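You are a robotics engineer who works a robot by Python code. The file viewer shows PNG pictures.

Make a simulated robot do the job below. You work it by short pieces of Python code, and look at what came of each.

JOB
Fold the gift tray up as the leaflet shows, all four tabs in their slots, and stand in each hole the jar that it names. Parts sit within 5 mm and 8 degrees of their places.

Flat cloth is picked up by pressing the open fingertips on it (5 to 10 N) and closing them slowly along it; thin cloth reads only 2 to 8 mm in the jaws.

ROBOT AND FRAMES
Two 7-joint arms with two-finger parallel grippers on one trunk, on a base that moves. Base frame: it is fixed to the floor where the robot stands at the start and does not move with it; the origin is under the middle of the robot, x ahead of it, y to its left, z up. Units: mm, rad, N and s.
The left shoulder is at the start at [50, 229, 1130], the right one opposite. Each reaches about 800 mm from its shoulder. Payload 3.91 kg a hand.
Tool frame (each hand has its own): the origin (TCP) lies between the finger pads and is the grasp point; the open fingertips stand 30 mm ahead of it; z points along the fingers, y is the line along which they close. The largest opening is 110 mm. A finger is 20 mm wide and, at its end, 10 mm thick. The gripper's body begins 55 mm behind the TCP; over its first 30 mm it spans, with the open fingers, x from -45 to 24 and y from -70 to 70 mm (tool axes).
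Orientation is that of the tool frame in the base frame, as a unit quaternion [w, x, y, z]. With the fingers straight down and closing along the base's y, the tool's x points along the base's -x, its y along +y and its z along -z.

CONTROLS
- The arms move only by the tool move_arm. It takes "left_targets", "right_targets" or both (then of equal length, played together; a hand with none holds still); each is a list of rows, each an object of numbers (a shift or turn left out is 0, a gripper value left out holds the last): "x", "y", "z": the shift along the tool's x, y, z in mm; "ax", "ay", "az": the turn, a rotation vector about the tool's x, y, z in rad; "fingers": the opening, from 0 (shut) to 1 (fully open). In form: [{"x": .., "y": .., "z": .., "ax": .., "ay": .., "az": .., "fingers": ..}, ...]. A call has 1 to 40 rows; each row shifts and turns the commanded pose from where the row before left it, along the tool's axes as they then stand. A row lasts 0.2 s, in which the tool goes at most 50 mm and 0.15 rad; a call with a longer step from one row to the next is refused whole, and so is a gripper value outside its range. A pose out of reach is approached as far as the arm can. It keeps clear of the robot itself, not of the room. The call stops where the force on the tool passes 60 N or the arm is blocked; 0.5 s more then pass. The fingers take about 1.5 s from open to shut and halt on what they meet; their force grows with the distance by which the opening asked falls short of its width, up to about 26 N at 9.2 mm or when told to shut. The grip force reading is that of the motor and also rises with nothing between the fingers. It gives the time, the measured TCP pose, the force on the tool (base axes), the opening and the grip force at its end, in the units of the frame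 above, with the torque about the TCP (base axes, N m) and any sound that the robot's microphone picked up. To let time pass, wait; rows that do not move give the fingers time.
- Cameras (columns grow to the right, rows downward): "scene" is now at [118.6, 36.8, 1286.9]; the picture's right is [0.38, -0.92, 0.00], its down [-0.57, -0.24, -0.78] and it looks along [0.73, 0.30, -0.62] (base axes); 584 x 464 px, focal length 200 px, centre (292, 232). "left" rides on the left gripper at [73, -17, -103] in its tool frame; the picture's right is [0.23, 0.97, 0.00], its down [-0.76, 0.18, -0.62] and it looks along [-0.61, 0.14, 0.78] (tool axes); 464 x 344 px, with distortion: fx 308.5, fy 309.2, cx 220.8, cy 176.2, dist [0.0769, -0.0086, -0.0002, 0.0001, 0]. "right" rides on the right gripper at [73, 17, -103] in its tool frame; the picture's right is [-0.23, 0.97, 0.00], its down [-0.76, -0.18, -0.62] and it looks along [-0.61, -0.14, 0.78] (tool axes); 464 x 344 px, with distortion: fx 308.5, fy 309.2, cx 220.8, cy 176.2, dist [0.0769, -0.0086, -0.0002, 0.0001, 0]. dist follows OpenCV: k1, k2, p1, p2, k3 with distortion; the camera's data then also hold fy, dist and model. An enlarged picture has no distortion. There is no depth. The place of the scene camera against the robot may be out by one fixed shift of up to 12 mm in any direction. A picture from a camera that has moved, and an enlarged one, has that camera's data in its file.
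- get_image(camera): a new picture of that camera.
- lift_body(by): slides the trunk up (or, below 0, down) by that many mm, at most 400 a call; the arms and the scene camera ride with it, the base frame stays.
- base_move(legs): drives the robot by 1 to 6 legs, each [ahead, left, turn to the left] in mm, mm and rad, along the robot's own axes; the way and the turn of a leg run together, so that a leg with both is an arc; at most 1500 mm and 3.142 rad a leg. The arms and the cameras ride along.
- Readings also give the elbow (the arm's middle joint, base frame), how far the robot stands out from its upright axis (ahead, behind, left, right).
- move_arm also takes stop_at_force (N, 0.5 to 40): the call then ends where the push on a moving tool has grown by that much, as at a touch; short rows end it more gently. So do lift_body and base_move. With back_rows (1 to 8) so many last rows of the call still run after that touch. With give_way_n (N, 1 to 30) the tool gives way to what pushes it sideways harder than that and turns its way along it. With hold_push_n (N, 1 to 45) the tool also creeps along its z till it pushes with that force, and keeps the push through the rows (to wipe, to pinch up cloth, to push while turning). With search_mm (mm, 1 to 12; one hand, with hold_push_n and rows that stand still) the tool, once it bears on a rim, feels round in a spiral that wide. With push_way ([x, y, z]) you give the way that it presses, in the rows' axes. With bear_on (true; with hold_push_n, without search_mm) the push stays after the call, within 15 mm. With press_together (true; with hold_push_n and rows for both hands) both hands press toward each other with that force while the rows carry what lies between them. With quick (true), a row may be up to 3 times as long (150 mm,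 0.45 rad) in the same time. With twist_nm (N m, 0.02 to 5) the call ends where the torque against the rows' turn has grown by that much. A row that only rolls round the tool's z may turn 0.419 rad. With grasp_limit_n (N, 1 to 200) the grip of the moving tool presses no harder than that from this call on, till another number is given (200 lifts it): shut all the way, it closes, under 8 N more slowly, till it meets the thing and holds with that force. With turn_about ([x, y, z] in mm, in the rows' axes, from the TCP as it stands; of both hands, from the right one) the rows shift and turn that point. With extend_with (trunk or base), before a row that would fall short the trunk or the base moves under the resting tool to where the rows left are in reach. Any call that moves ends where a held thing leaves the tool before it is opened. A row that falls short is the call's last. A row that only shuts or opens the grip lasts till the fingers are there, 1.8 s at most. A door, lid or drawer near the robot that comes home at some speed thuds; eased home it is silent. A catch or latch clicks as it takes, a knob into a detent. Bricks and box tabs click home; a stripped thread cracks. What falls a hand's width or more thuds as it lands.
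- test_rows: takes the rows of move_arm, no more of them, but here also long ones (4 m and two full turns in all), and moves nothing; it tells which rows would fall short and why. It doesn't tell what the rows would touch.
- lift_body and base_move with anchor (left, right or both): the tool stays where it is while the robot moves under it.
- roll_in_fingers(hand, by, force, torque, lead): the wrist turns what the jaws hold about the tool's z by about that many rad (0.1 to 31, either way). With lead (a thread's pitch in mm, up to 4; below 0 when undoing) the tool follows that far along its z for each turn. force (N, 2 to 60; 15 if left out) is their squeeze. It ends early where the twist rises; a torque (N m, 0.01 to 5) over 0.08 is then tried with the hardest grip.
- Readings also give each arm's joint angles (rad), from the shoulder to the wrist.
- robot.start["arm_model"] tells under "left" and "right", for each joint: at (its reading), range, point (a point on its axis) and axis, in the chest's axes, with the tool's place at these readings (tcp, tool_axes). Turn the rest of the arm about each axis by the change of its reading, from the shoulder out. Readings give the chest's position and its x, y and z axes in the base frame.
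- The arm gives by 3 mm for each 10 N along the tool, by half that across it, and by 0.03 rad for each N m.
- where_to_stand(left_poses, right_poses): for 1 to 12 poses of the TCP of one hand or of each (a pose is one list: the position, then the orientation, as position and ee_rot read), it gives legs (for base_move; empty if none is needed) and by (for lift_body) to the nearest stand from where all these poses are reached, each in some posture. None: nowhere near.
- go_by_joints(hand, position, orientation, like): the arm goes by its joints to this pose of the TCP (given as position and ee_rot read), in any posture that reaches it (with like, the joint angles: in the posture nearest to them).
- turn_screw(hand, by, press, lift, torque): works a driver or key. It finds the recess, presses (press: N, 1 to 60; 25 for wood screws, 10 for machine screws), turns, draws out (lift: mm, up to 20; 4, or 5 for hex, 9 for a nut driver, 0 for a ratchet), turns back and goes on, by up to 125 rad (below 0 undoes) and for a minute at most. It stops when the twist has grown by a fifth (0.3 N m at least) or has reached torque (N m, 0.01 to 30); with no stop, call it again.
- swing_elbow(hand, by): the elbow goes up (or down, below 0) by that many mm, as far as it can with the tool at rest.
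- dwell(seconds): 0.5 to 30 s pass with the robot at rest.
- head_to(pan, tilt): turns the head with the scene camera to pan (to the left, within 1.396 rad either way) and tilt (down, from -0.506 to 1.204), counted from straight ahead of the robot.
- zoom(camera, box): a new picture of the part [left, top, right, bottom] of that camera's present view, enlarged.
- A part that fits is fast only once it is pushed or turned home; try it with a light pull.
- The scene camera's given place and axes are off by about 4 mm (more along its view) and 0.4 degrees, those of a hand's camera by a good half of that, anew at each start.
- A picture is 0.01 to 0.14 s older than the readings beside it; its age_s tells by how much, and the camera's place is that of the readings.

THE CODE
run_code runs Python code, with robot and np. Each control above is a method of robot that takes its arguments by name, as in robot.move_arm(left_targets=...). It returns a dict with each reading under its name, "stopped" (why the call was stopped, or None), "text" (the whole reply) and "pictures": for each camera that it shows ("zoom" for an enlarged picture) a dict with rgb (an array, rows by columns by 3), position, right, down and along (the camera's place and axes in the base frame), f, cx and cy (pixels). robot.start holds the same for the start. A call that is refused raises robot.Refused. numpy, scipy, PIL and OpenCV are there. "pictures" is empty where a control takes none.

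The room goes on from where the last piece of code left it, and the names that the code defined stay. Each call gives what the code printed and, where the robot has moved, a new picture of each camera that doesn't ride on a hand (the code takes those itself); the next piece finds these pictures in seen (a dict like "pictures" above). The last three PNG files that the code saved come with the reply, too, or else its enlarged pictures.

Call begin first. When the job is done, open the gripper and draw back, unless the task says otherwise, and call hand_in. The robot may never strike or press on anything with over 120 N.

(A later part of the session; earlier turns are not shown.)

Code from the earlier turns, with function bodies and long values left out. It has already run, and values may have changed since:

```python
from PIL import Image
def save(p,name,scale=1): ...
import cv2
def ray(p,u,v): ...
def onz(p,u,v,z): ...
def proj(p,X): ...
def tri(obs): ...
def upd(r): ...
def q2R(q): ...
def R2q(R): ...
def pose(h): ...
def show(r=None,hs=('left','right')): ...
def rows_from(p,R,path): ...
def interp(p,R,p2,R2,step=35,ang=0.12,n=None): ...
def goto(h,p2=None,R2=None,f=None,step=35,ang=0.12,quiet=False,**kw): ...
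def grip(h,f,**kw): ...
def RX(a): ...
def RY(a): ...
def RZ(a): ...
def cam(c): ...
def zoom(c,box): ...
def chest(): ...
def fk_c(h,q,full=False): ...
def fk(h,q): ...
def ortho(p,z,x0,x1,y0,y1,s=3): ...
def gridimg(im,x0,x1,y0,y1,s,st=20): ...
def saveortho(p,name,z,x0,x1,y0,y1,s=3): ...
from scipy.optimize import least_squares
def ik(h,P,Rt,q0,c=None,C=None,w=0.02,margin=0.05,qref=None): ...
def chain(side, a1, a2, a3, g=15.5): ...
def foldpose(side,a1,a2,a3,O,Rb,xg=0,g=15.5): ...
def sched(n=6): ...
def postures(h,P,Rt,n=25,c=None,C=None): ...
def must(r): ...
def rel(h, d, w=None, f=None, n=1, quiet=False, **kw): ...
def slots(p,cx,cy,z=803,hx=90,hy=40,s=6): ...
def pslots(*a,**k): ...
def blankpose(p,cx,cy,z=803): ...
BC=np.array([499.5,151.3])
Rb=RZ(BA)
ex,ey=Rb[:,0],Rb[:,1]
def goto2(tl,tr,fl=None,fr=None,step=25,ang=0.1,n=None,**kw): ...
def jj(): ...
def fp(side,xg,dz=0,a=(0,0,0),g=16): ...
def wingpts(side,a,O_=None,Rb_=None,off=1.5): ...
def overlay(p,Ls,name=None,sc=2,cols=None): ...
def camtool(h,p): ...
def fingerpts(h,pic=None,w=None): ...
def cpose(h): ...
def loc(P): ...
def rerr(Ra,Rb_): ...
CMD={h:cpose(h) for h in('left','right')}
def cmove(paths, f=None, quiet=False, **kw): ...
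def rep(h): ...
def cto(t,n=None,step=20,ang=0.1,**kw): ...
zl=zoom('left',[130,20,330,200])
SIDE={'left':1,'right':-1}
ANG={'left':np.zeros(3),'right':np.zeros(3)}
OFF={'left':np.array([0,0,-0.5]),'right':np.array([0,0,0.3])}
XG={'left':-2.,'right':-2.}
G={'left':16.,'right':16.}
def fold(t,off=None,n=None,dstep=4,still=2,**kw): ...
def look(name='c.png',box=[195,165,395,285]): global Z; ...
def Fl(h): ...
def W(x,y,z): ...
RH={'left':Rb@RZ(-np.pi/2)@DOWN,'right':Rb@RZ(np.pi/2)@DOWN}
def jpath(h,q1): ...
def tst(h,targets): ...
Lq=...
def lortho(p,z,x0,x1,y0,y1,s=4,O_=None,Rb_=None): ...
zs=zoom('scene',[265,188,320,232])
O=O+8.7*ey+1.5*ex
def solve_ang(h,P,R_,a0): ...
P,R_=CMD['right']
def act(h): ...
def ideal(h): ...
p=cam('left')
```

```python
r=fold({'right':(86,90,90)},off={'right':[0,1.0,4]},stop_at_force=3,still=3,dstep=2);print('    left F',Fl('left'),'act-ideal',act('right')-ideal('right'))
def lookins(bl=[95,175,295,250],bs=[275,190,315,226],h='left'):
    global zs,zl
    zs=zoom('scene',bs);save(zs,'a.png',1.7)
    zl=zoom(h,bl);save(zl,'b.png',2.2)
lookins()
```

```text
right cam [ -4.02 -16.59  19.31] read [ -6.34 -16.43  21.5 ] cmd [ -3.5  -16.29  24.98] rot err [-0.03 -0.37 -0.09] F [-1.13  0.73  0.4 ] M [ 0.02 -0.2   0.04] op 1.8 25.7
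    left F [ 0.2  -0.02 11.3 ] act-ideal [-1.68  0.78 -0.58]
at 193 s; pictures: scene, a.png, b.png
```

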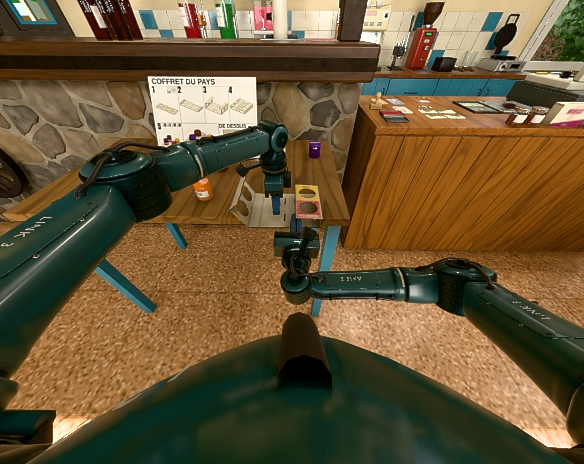

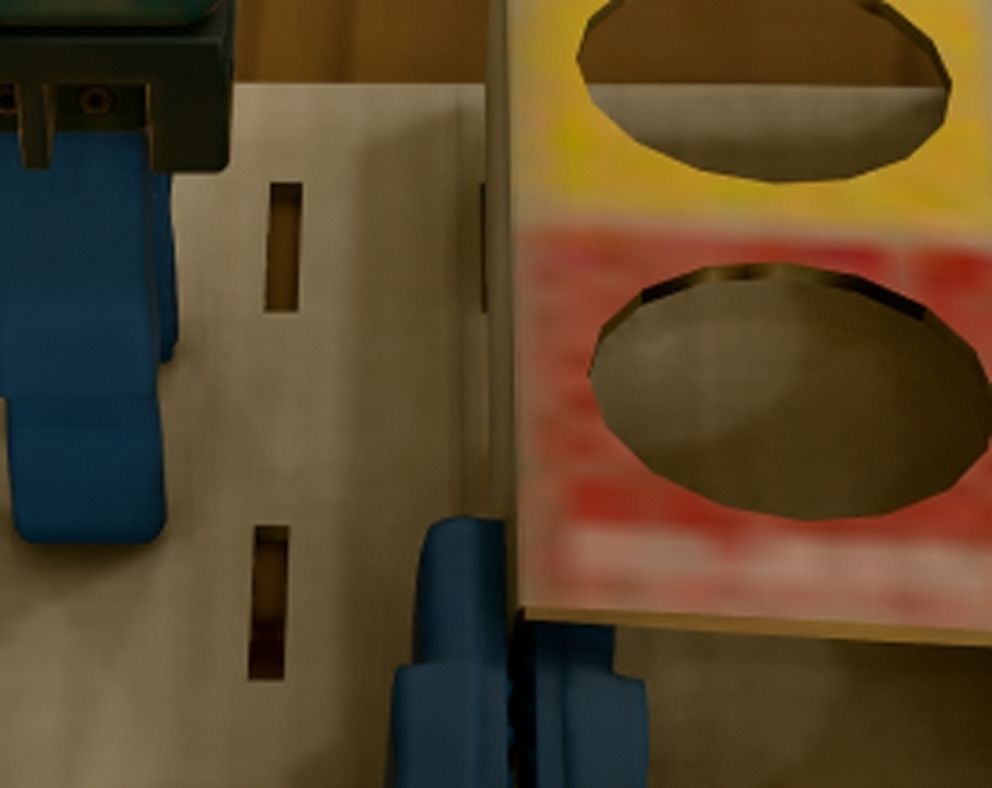

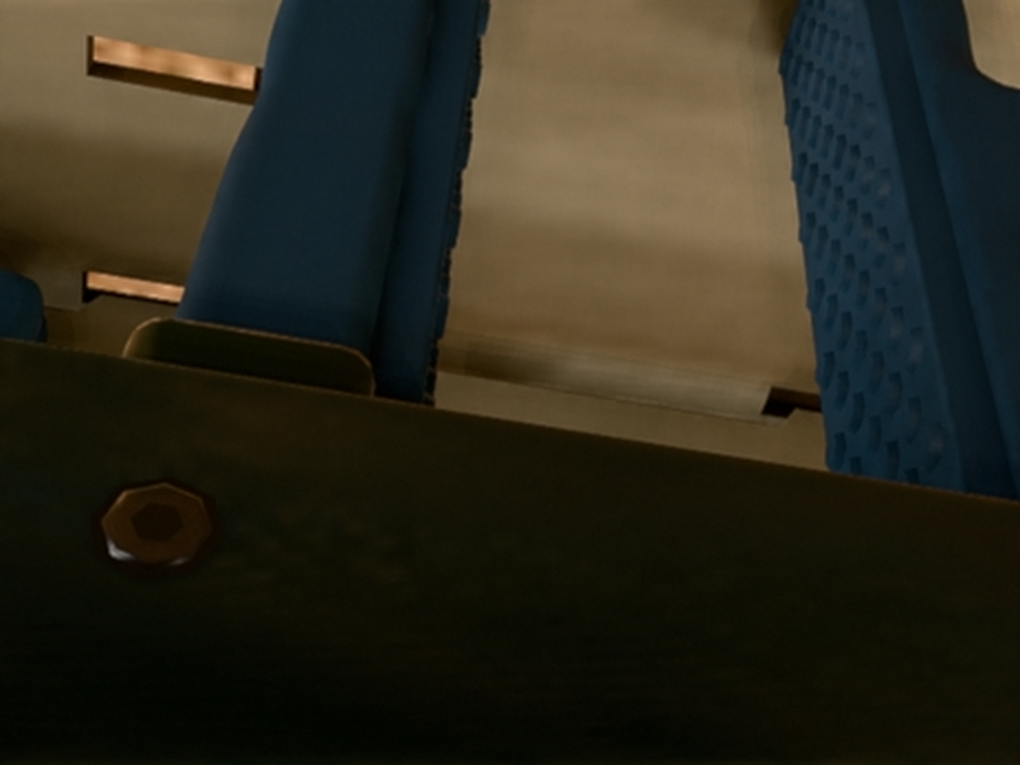

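```python
r=fold({'right':(90,90,90)},off={'right':[0,1.0,3.5]},stop_at_force=10,still=3,dstep=1);print('    left F',Fl('left'),'act-ideal',act('right')-ideal('right'))
print(r['text'])
lookins()
```

```text
>> heard: click, click
right cam [ -6.05 -17.03  15.83] read [ -4.32 -16.35  16.7 ] cmd [ -3.5 -15.   19.5] rot err [-0.23 -0.27 -0.24] F [-1.61 -0.03  1.8 ] M [ 0.02 -0.23  0.15] op 1.8 25.8
    left F [ 0.53  0.24 12.  ] act-ideal [-1.69 -0.69  0.26]
time_s: 194.8
left_position: [490.5, 200.4, 832.8]
left_ee_rot: [0.002, 0.668, 0.744, 0.001]
left_force: [0.5, 0.3, 12.0]
left_mean force: [0.4, 0.14, 11.43]
left_still pressing with: 12
left_moment: [-0.03, 0.1, 0.04]
left_opening: 29.5
left_gripper_force: 0.1
left_joint angles: [1.518, 0.084, -1.59, 0.806, 1.55, -1.515, -0.845]
left_elbow: [234.7, 361.1, 1038.9]
right_position: [415.7, 134.5, 818.2]
right_ee_rot: [-0.034, 0.704, 0.037, 0.708]
right_force: [-1.6, -0.2, 1.8]
right_mean force: [-0.92, -0.15, 1.09]
right_moment: [0.05, -0.23, 0.15]
right_opening: 1.8
right_gripper_force: 25.8
right_joint angles: [0.951, 0.29, -1.677, 1.724, -0.651, -1.525, -1.41]
right_elbow: [229.6, -178.8, 874.3]
right joints allow a turn about the tool's z of: [4.712, -2.443]
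trunk travel left (down, up): [-274.0, 229.0]
robot x, y, heading: [-99.3, 88.7, 0.104]
stands out: [654.0, 295.0, 298.0, 352.0]
chest position: [-99.8, 85.9, 1055.3]
chest axes: [[0.9944, 0.1056, 0.0013], [-0.1056, 0.9944, 0.0001], [-0.0013, -0.0003, 1.0]]
head pan, tilt: [-0.002, 0.801]
heard: click, click
at 195 s; pictures: scene, a.png, b.png
```

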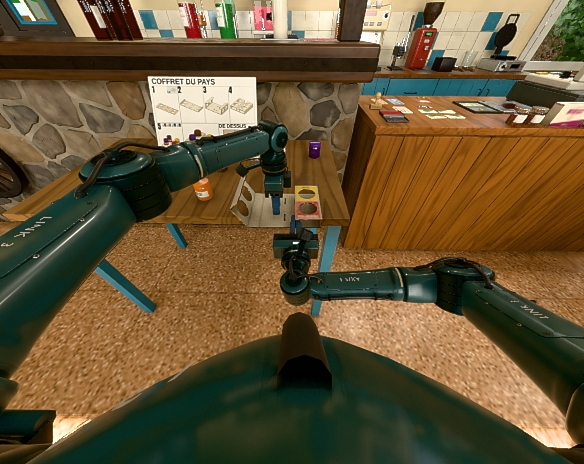

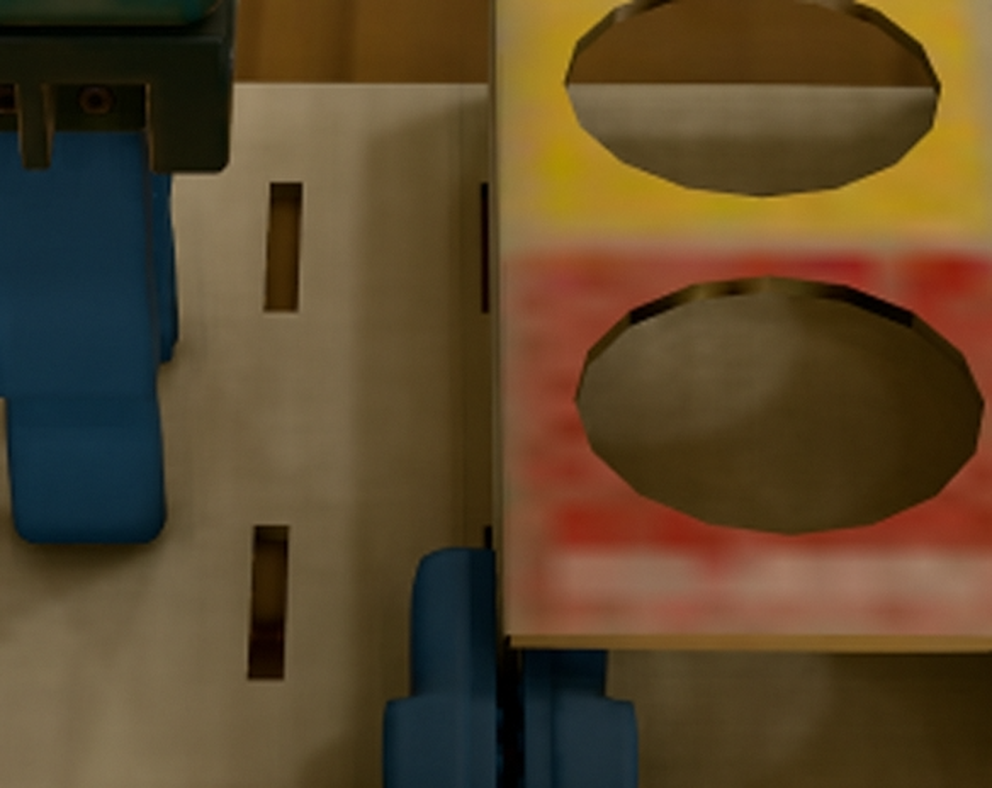

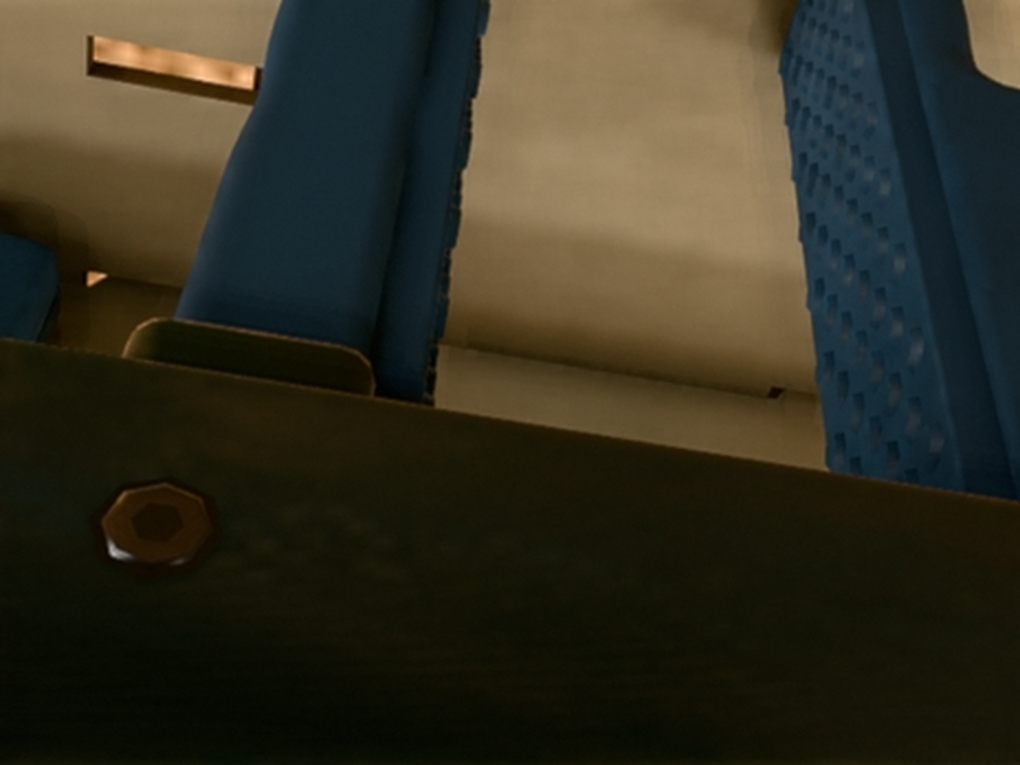

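```python
r=fold({'right':(90,90,90)},off={'right':[0,1.0,2.0]},stop_at_force=6,still=3,n=3)
r=upd(robot.move_arm(right_targets=[{'fingers':0.10}]));rep('right');print([l for l in r['text'].split('\n') if 'heard' in l or 'pressing' in l])
P,R_=CMD['right']
r=cto({'right':(P-50*ex+[0,0,1],R_)},step=8,stop_at_force=4)
lookins();look()
```

```text
right cam [ -6.08 -16.89  15.21] read [ -5.1  -16.97  14.9 ] cmd [ -3.5 -15.   18. ] rot err [-0.47 -0.25 -0.16] F [-1.65 -1.33  3.  ] M [-0.13 -0.2   0.09] op 1.8 25.8
right cam [ -4.33 -16.39  13.07] read [ -5.16 -14.75  13.8 ] cmd [ -3.5 -15.   18. ] rot err [-0.47  0.22 -0.31] F [-0.52 -0.14  0.2 ] M [0.01 0.02 0.01] op 11.1 0.1
['left_still pressing with: 12']
right cam [-54.18 -16.35  14.43] read [-55.   -15.27  14.3 ] cmd [-53.5 -15.   19. ] rot err [-0.51  0.13 -0.14] F [ 0.21  0.08 -0.7 ] M [0.01 0.02 0.03] op 11.1 0.0
at 199 s; pictures: scene, a.png, b.png, c.png
```

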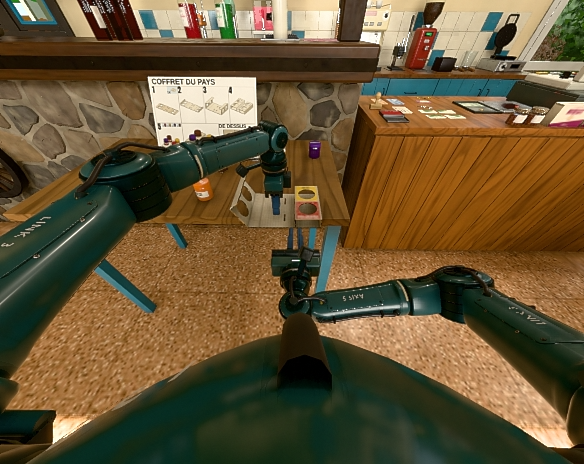

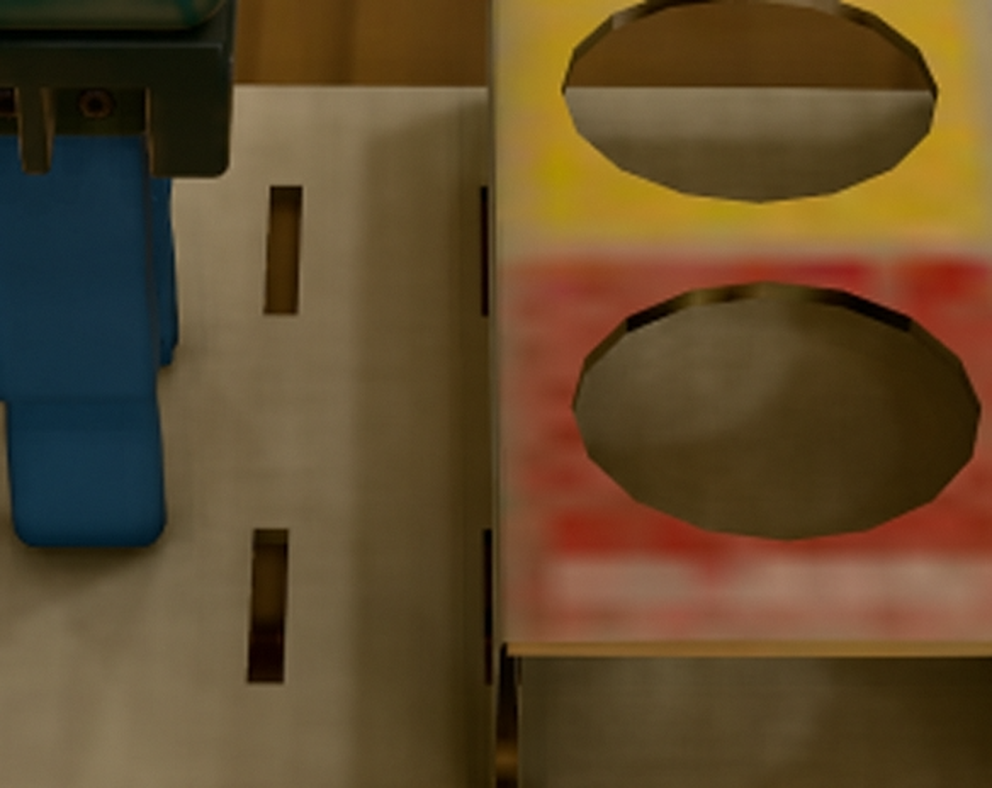

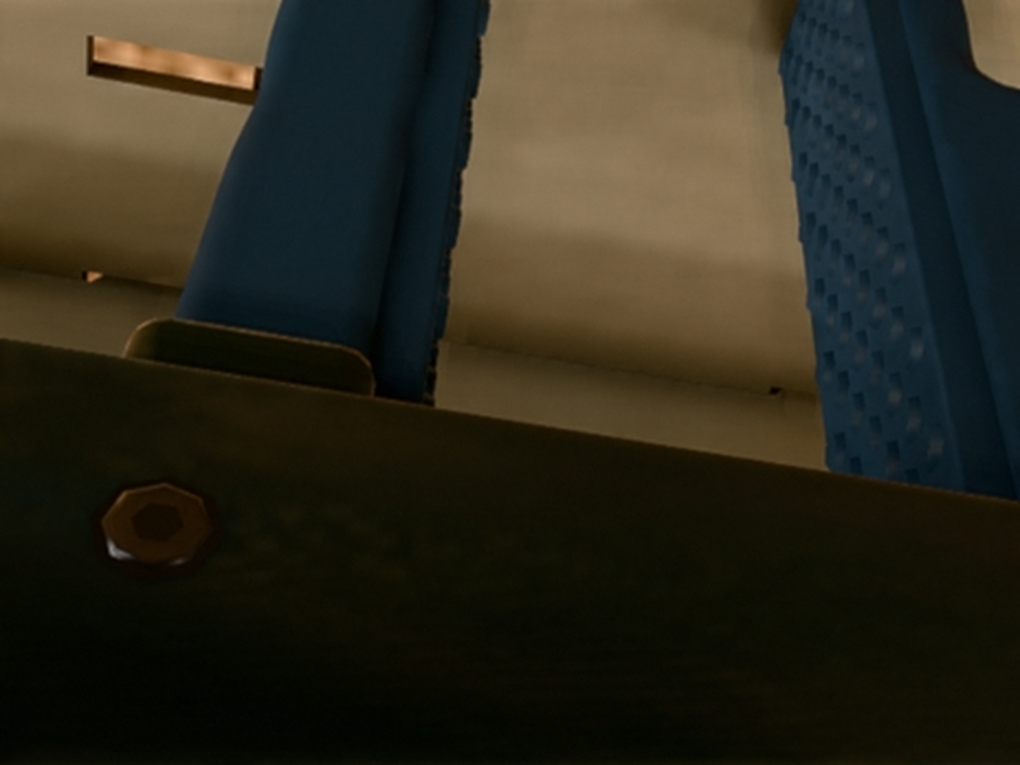

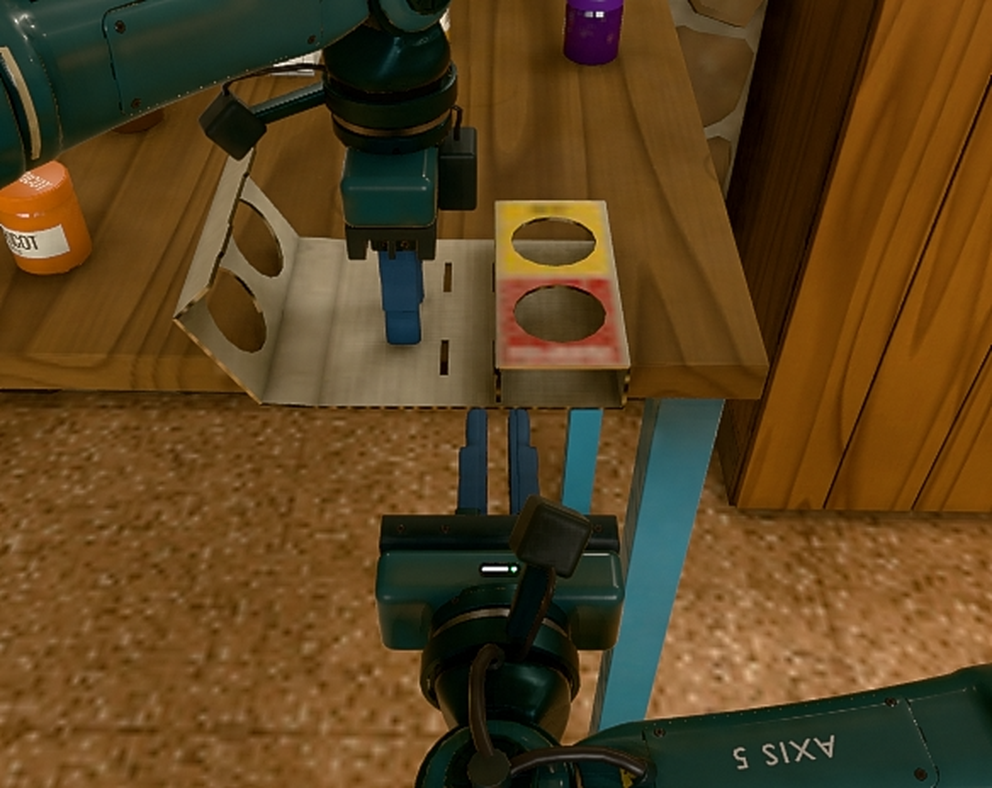

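```python
P,R_=CMD['right']
Rflap_r=foldpose(-1,*np.radians([4,58,68]),O,Rb)[1];Rflap_l=foldpose(1,*np.radians([4,58,68]),O,Rb)[1]
tg=[(W(-60,-200,100),R_),(W(-60,-230,130),Rflap_r),(W(0,-250,210),Rflap_r),(W(0,-250,210),RH['right']),(W(85,-52,170),RH['right']),(W(85,-52,31),RH['right'])]
tst('right',tg[:4])
for t in tg[:4]:
    r=cto({'right':t},step=25,ang=0.09,f={'right':0.45},quiet=True)
    if r['stopped'] or 'out of reach' in r['text']:break
rep('right');jj()
```

```text
every row is in reach
right cam [  -1.7  -248.72  206.61] read [  -1.63 -249.    207.3 ] cmd [   0. -250.  210.] rot err [-0.42  0.19 -0.27] F [-0.07  0.31 -0.4 ] M [-0.02 -0.01  0.02] op 49.9 0.0
left [1.518, 0.082, -1.59, 0.803, 1.55, -1.517, -0.846] elbow [-161.97  224.18  236.9 ]
right [1.754, 0.698, -1.393, 1.4, 1.662, -1.89, -0.84] elbow [-224.88 -423.41  303.8 ]
at 214 s; pictures: scene
```

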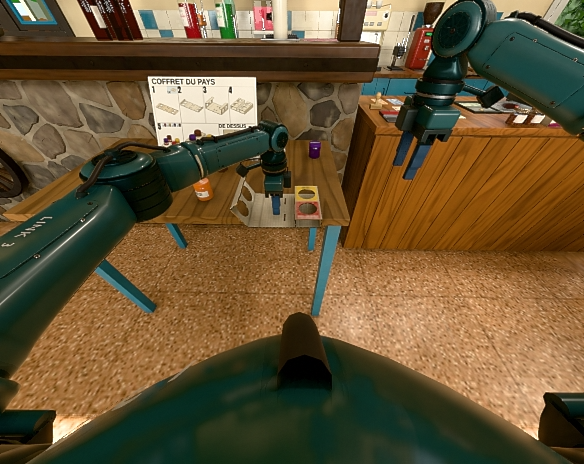

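```python
CMD['left']=cpose('left');P,R_=CMD['left']
cto({'left':(P+[0,0,12],R_)},n=4)
CMD['left']=cpose('left')
cto({'left':(W(75,38,180),RH['left'])},step=20)
cto({'left':(W(0,240,210),RH['left'])},step=25,f={'left':0.16})
cto({'left':(W(0,240,210),Rflap_l)},ang=0.08);jj()
cto({'right':(W(80,-52,170),RH['right'])},step=20);jj()
p=cam('right');Rq=p;overlay(p,wingpts(1,ANG['left'])+wingpts(-1,ANG['right']),'a.png');look()
```

```text
left cam [77.25 42.76 35.55] read [77.48 41.25 35.8 ] cmd [77.39 41.79 43.24] rot err [-0.05  0.19  0.15] F [-1.  -0.9 -0.2] M [ 0.03 -0.    0.01] op 29.5 0.0
left cam [ 73.74  37.74 180.7 ] read [ 73.76  36.73 181.  ] cmd [ 75.  38. 180.] rot err [-0.11  0.13 -0.09] F [ 0.35 -0.44 -0.1 ] M [0.   0.01 0.01] op 29.5 0.0
left cam [ -0.3  239.32 211.62] read [ -2.11 237.39 210.  ] cmd [ -0. 240. 210.] rot err [-0.03  0.06  0.01] F [-0.69  0.18  0.2 ] M [ 0.01 -0.01 -0.03] op 17.3 0.0
left cam [ -0.16 239.48 210.92] read [  0.08 238.06 211.4 ] cmd [ -0. 240. 210.] rot err [ 0.15 -0.43 -0.17] F [0.04 0.4  0.4 ] M [ 0.01 -0.    0.01] op 17.3 0.0
left [1.243, 1.185, -1.389, 2.306, -0.187, -1.11, 0.885] elbow [-340.73  498.09  215.7 ]
right [1.747, 0.7, -1.395, 1.405, 1.66, -1.885, -0.838] elbow [-227.53 -421.01  305.5 ]
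right cam [ 82.11 -51.37 164.42] read [ 81.6  -50.43 165.1 ] cmd [ 80. -52. 170.] rot err [-0.38  0.33 -0.32] F [-0.63 -0.23 -0.2 ] M [-0.01  0.    0.  ] op 49.9 0.2
left [1.255, 1.183, -1.384, 2.309, -0.166, -1.112, 0.873] elbow [-339.48  499.46  209.9 ]
right [1.733, -0.023, -1.497, 0.616, 1.607, -1.751, -0.92] elbow [-164.12 -213.24  298.8 ]
at 226 s; pictures: scene, a.png, c.png
```

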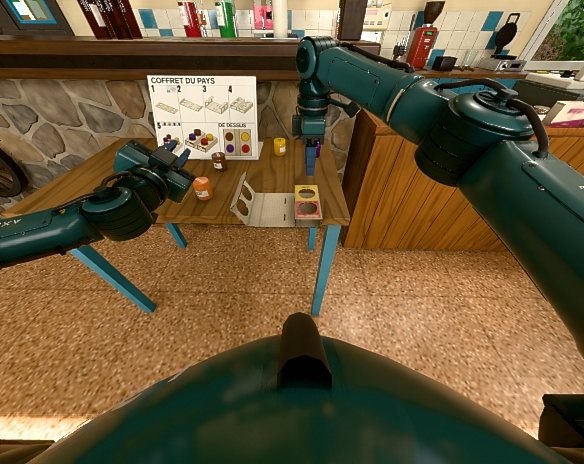

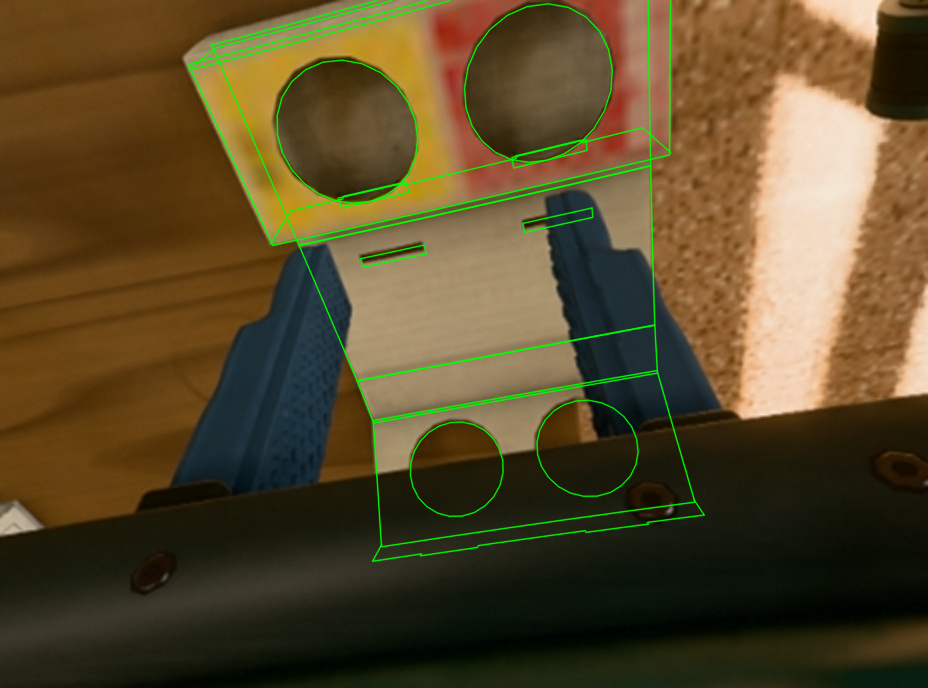

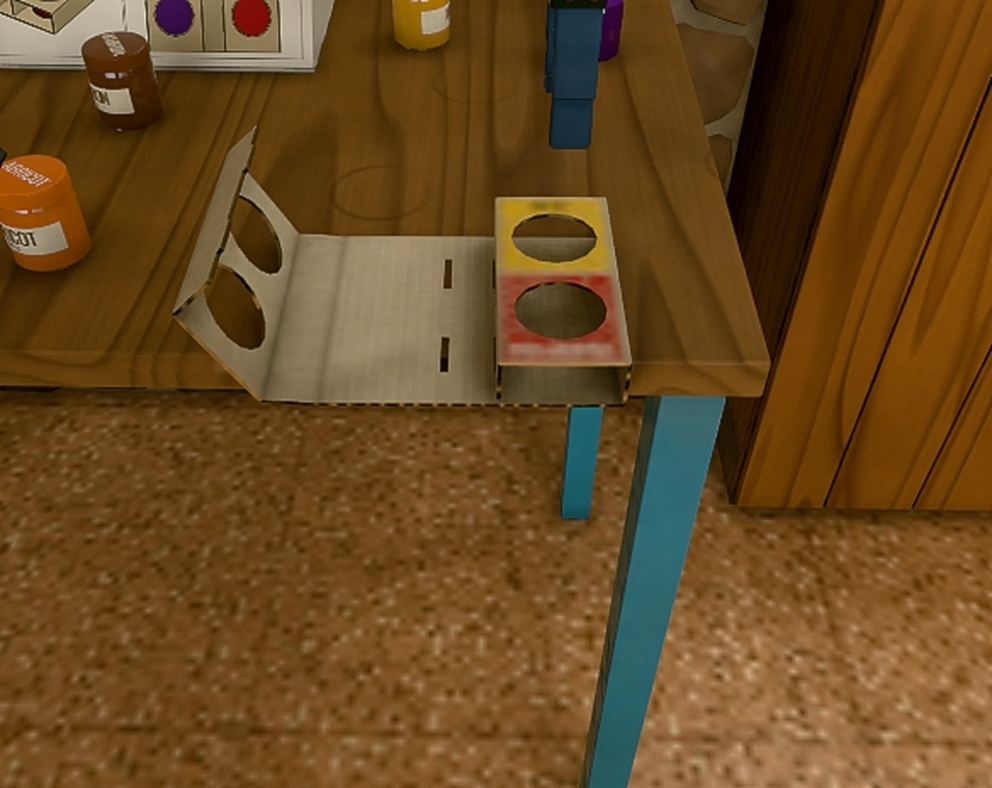

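```python
CMD['right']=cpose('right')
r=cto({'right':(W(83,-52,80),RH['right'])},step=20)
p=cam('right');overlay(p,wingpts(1,ANG['left'])+wingpts(-1,ANG['right']),'b.png')
e=act('right')-loc(CMD['right'][0]);print(e)
if np.abs(e[:2]).max()<4:
    r=cto({'right':(W(83,-52,42),RH['right'])},step=6,stop_at_force=3)
    if not r['stopped']:
        r=cto({'right':(W(83,-52,24),RH['right'])},step=2,stop_at_force=3)
        r=upd(robot.move_arm(right_targets=[{}]*4,hold_push_n=12,bear_on=True));print(r['stopped']);rep('right')
p=cam('right');Rq=p;overlay(p,wingpts(1,ANG['left'])+wingpts(-1,ANG['right']),'a.png');look()
```

```text
right cam [ 82.38 -51.28  81.43] read [ 81.26 -52.61  81.1 ] cmd [ 83. -52.  80.] rot err [ 0.15  0.2  -0.03] F [0.23 0.28 0.7 ] M [-0.03  0.05 -0.01] op 49.9 0.0
[-1.18  0.05  1.27]
right cam [ 81.93 -51.86  43.14] read [ 80.79 -52.35  44.7 ] cmd [ 83. -52.  42.] rot err [0.08 0.21 0.04] F [-0.2  -0.88  0.1 ] M [-0.02  0.    0.01] op 49.9 0.0
STOPPED stopped in row 8 (right hand): the force on the tool changed by as much as was asked; the commanded pose now lies on the row's line, as far along as the tool got []
right cam [ 80.91 -52.2   31.26] read [ 82.53 -52.95  32.6 ] cmd [ 80.91 -52.2   31.26] rot err [0. 0. 0.] F [-0.02 -0.2   0.7 ] M [-0.03 -0.01  0.01] op 49.9 0.0
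None
right cam [ 82.37 -51.6   30.92] read [ 82.53 -52.95  32.4 ] cmd [ 80.91 -52.2   31.26] rot err [ 0.02 -0.09 -0.02] F [-2.39 -0.75 13.3 ] M [-0.06  0.09  0.02] op 50.1 0.1
at 234 s; pictures: scene, b.png, a.png, c.png
```

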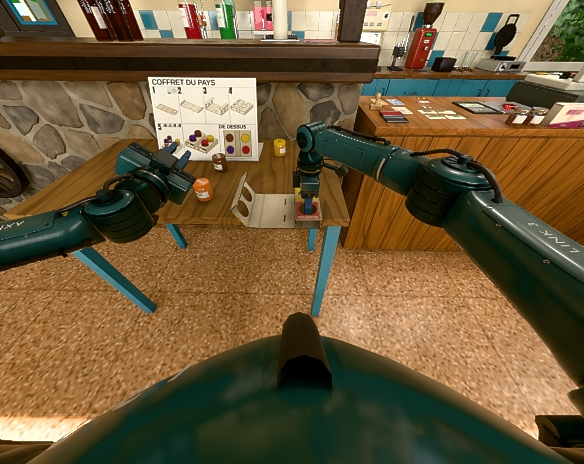

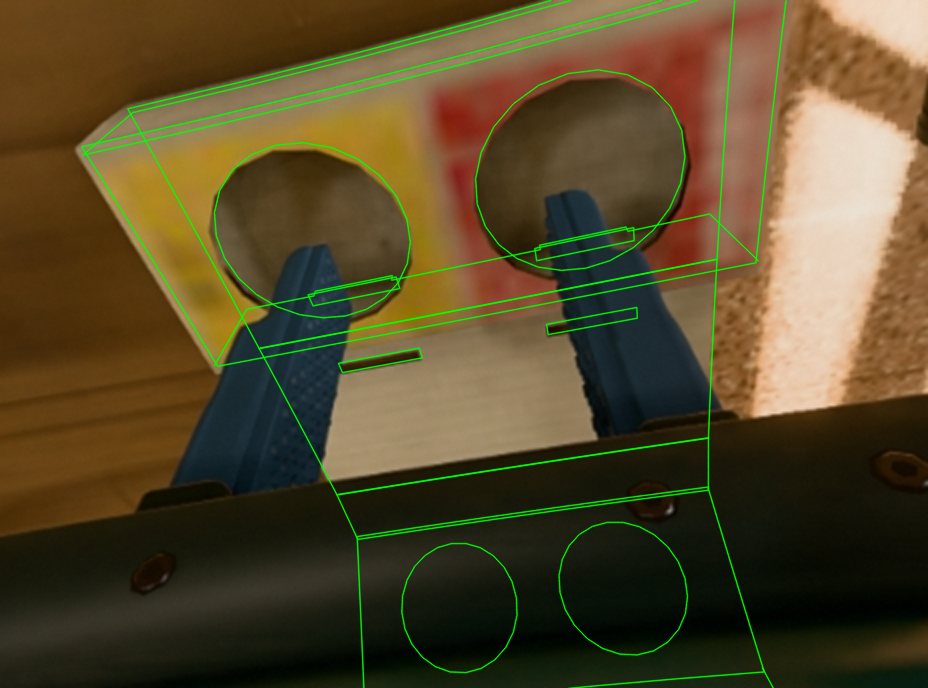

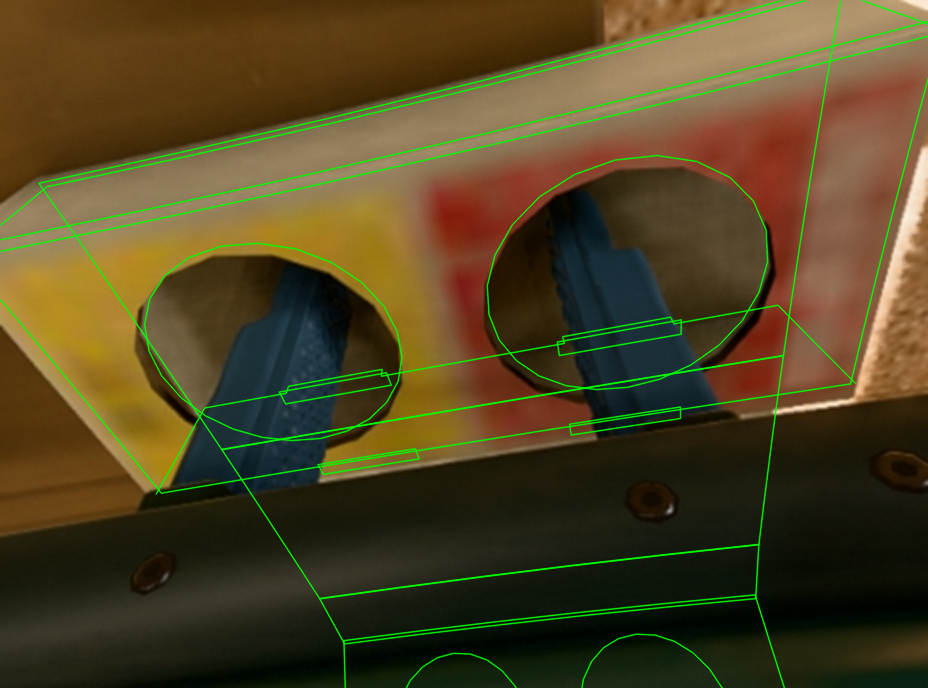

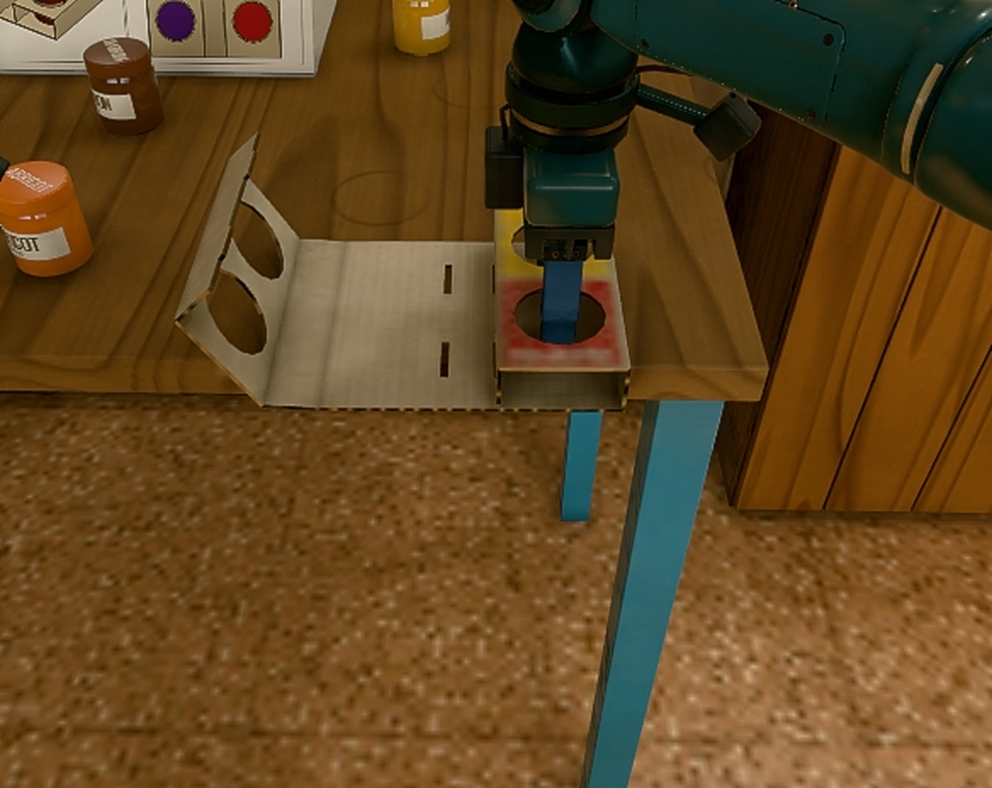

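```python
CMD['left']=cpose('left')
cto({'left':(W(-50,225,135),Rflap_l)},step=20)
cto({'left':foldpose(1,*np.radians([4,58,68]),O,Rb,xg=-45,g=16)},step=15);jj()
zl=zoom('left',[60,0,320,210]);overlay(zl,wingpts(1,ANG['left'],off=0)+fingerpts('left',zl),'a.png',sc=2.2)
zs=zoom('scene',[220,165,300,235]);overlay(zs,wingpts(1,ANG['left'],O_=O-5.7*ey+0.5*ex,off=0),'b.png',sc=1.7);
```

```text
left cam [-49.23 225.33 136.33] read [-49.84 222.96 136.1 ] cmd [-50. 225. 135.] rot err [ 0.27 -0.02 -0.26] F [-0.04 -0.4  -1.1 ] M [ 0.03  0.02 -0.04] op 17.3 0.2
left cam [-43.4  142.88  77.39] read [-45.07 142.88  78.  ] cmd [-45.   143.44  78.06] rot err [ 0.29 -0.06 -0.17] F [0.01 0.1  0.1 ] M [ 0.01  0.01 -0.01] op 17.3 0.1
left [0.93, 0.831, -1.571, 2.229, -0.648, -1.433, 0.972] elbow [-290.4   435.49  119.4 ]
right [1.501, 0.033, -1.545, 0.73, 1.51, -1.532, -0.878] elbow [-159.21 -227.26  231.2 ]
at 238 s; pictures: scene, a.png, b.png
```

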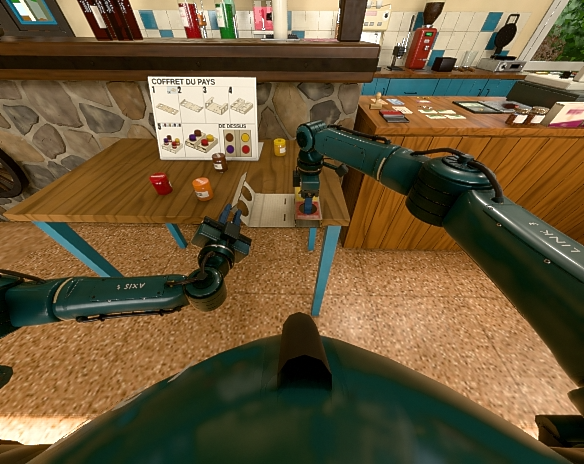

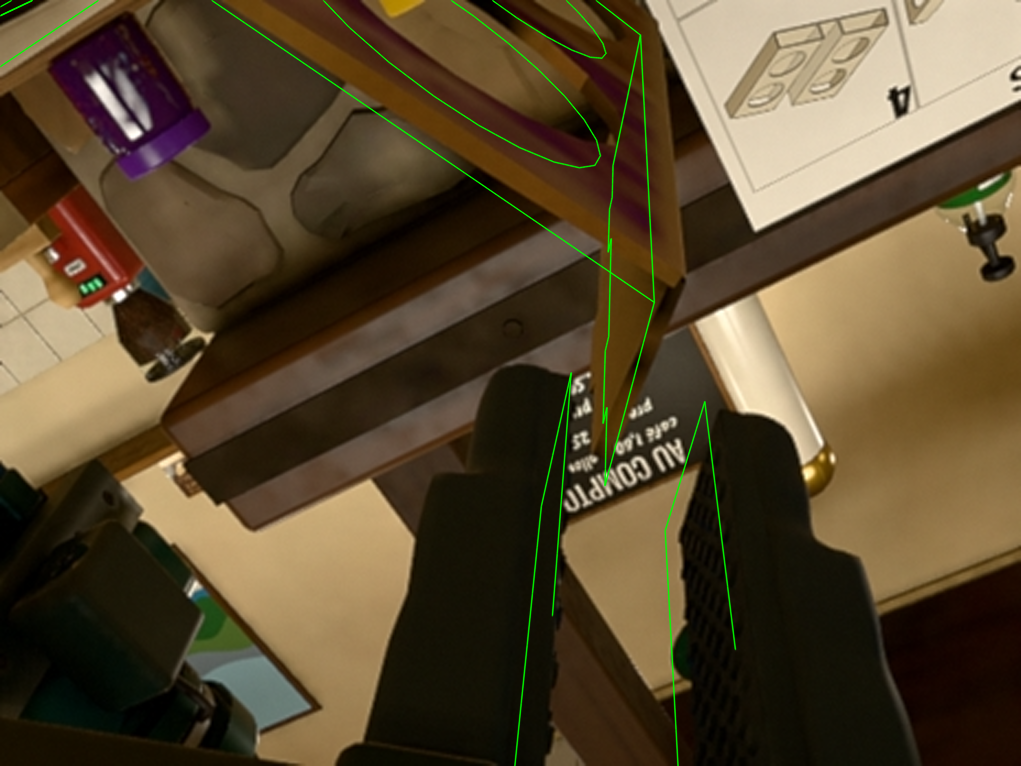

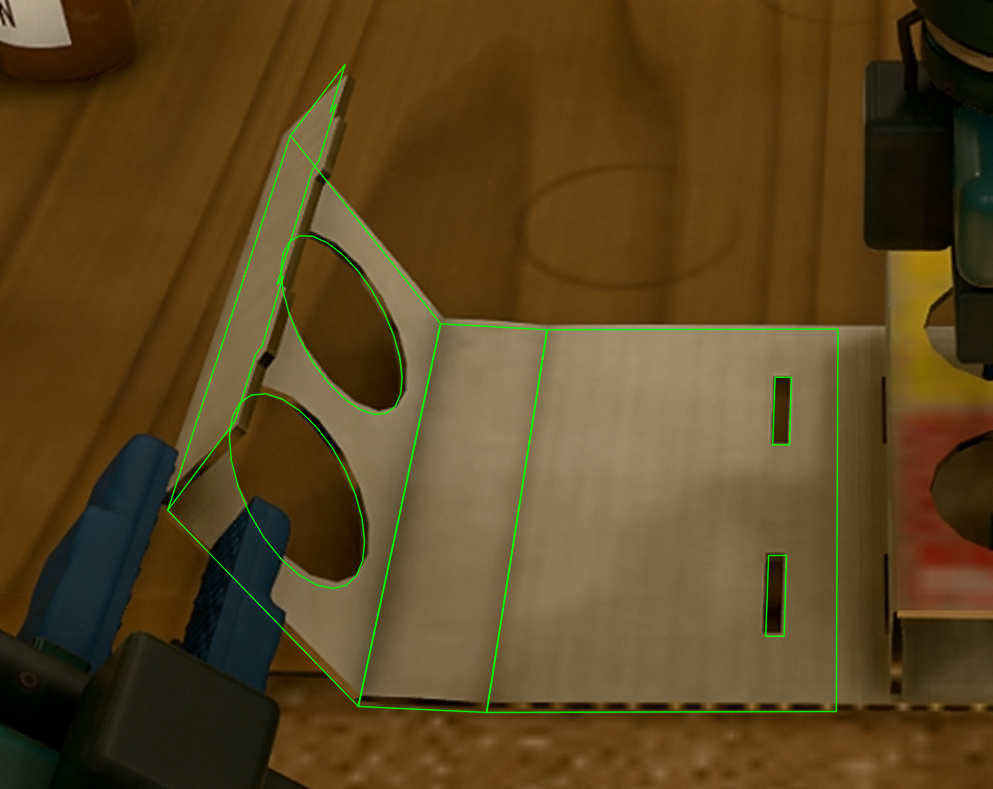

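```python
def onx(p,u,v,x,sc):
    o,d=ray(p,(u+.5)/sc-.5,(v+.5)/sc-.5);o=loc(o);d=Rb.T@d;return o+d*(x-o[0])/d[0]
dl=-1.3*(Rb.T@CMD['left'][1][:,1])
A=onx(zl,677,283,1.3,2.2)+dl;B=onx(zl,605,456,4.3,2.2)+dl;print(A,B,np.linalg.norm((B-A)[1:]),np.degrees(np.arctan2((B-A)[2],(B-A)[1])))
A=onx(zs,169,502,1.5,1.7)+[0,5.7,0];B=onx(zs,240,431,4.5,1.7)+[0,5.7,0];print(A,B,np.linalg.norm((B-A)[1:]),np.degrees(np.arctan2((B-A)[2],(B-A)[1])))
print(onx(zs,360,700,1.5,1.7)+[0,5.7,0],onx(zs,487,707,1.5,1.7)+[0,5.7,0])
print(chain(1,*np.radians([4,58,68]),30.5))
```

```text
[  1.3  156.36  64.52] [  4.3  135.13  84.61] 29.22788364927132 136.580336955442
[  1.5  153.18  67.3 ] [  4.5  133.84  85.37] 26.466882499192558 136.94275437891642
[  1.5  119.34   3.34] [ 1.5  87.8   0.75]
(array([134.12,  89.17]), array([-0.64,  0.77]), (array([88.,  0.]), array([119.92,   2.23]), array([153.72,  65.8 ])))
at 238 s; pictures: none, as the robot has not moved
```

```python
ANG['left']=np.radians([4.5,57,75.5]);OFF['left']=np.zeros(3);XG['left']=-2.0
cto({'left':foldpose(1,*ANG['left'],O,Rb,xg=-40,g=16)},n=3)
r=cto({'left':foldpose(1,*ANG['left'],O,Rb,xg=-2,g=16)},n=8,stop_at_force=3)
zl=zoom('left',[110,20,330,210]);overlay(zl,wingpts(1,ANG['left'],off=0)+fingerpts('left',zl),'a.png',sc=2.2)
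zs=zoom('scene',[220,165,300,235]);overlay(zs,wingpts(1,ANG['left'],O_=O-5.7*ey+0.5*ex,off=0),'b.png',sc=1.7);
```

```text
left cam [-37.94 141.4   76.95] read [-39.15 140.83  76.3 ] cmd [-40.   142.56  76.7 ] rot err [-0.08 -0.04  0.35] F [-0.65  1.38  0.5 ] M [ 0.03 -0.02 -0.01] op 17.3 0.1
left cam [ -2.14 141.3   76.57] read [ -2.11 139.22  77.5 ] cmd [ -2.   142.56  76.7 ] rot err [-0.12  0.02  0.25] F [-0.19  0.12  0.1 ] M [-0.04  0.01 -0.01] op 17.3 0.1
at 241 s; pictures: scene, a.png, b.png
```

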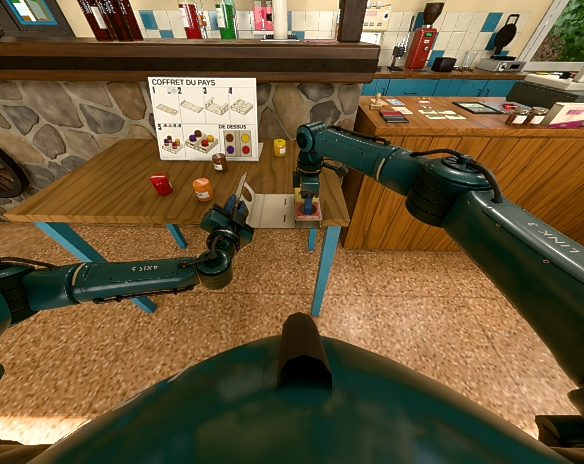

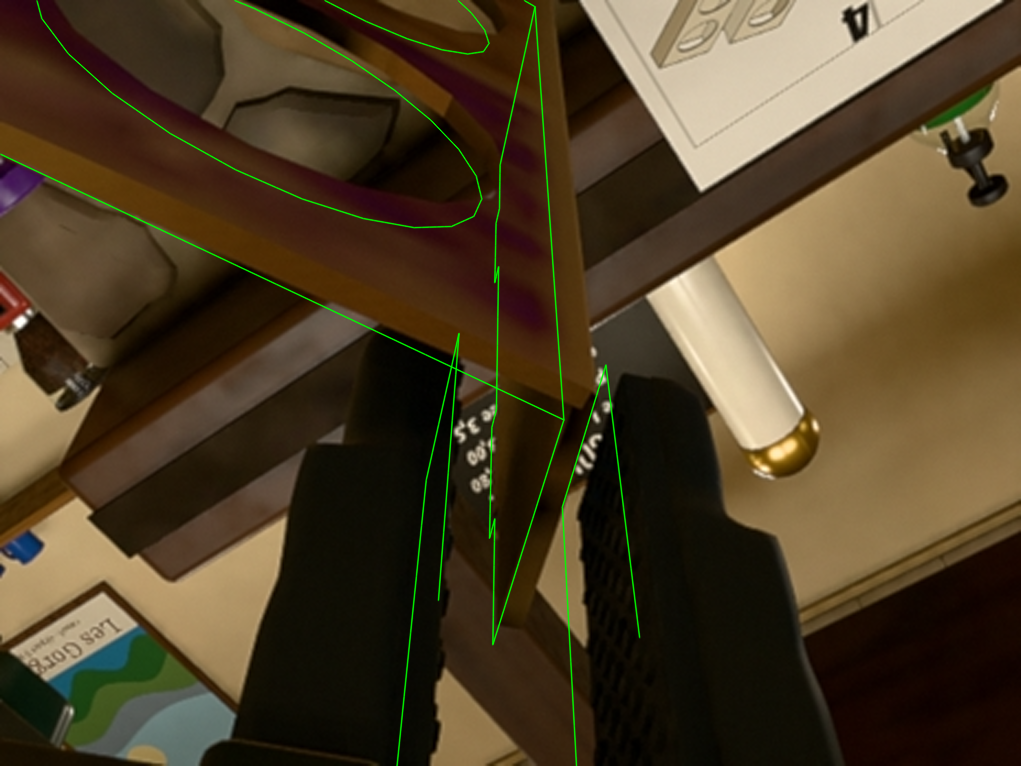

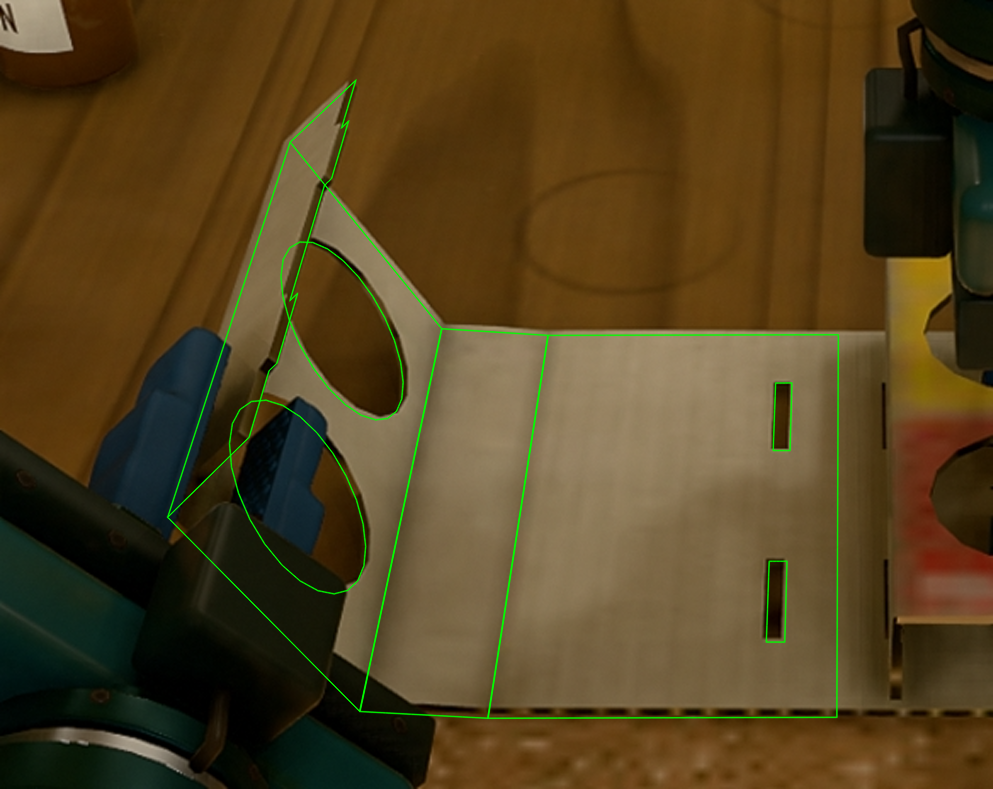

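```python
def intool(h,p,u,v,sc,zt):
    P,R_=camtool(h,p);o,d=ray(p,(u+.5)/sc-.5,(v+.5)/sc-.5);o=R_.T@(o-P);d=R_.T@d;return o+d*(zt-o[2])/d[2]
for zt in(2,3.5,5):print(intool('left',zl,578,402,2.2,zt),intool('left',zl,514,627,2.2,zt+3))
print([ (u,v,intool('left',zl,u,v,2.2,30)) for u,v in[(463,340),(620,377),(582,515)]])
```

```text
[19.    1.81  2.  ] [-10.71   2.66   5.  ]
[18.23  2.08  3.5 ] [-11.87   2.94   6.5 ]
[17.45  2.34  5.  ] [-13.04   3.21   8.  ]
[(463, 340, array([ 9.25, -7.97, 30.  ])), (620, 377, array([ 8.85, 10.73, 30.  ])), (582, 515, array([-10.64,  11.43,  30.  ]))]
at 241 s; pictures: none, as the robot has not moved
```

```python
P,R_=CMD['left'];d=R_@np.array([2.7,0.8,0]);OFF['left']=Rb.T@d;print(OFF['left'])
cmove({'left':[(P+d,R_)]*3})
r=upd(robot.move_arm(left_targets=[{'fingers':0.0}]));upd(robot.dwell(seconds=0.5));rep('left')
zl=zoom('left',[110,20,330,210]);overlay(zl,fingerpts('left',zl),'a.png',sc=2.2)
print('act-ideal',act('left')-ideal('left'))
```

```text
[ 0.    2.52 -1.26]
left cam [ -1.04 144.21  77.11] read [ -1.76 143.41  75.7 ] cmd [ -2.   145.08  75.44] rot err [-0.08 -0.02  0.28] F [-0.94 -0.3   0.1 ] M [0.01 0.03 0.04] op 17.3 0.1
left cam [ -1.11 143.94  75.98] read [ -0.2  142.93  77.3 ] cmd [ -2.   145.08  75.44] rot err [-0.01 -0.14 -0.14] F [-0.49  0.15  1.4 ] M [ 0.05 -0.04  0.05] op 2.4 26.1
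act-ideal [ 1.35  0.88 -0.06]
at 243 s; pictures: scene, a.png
```

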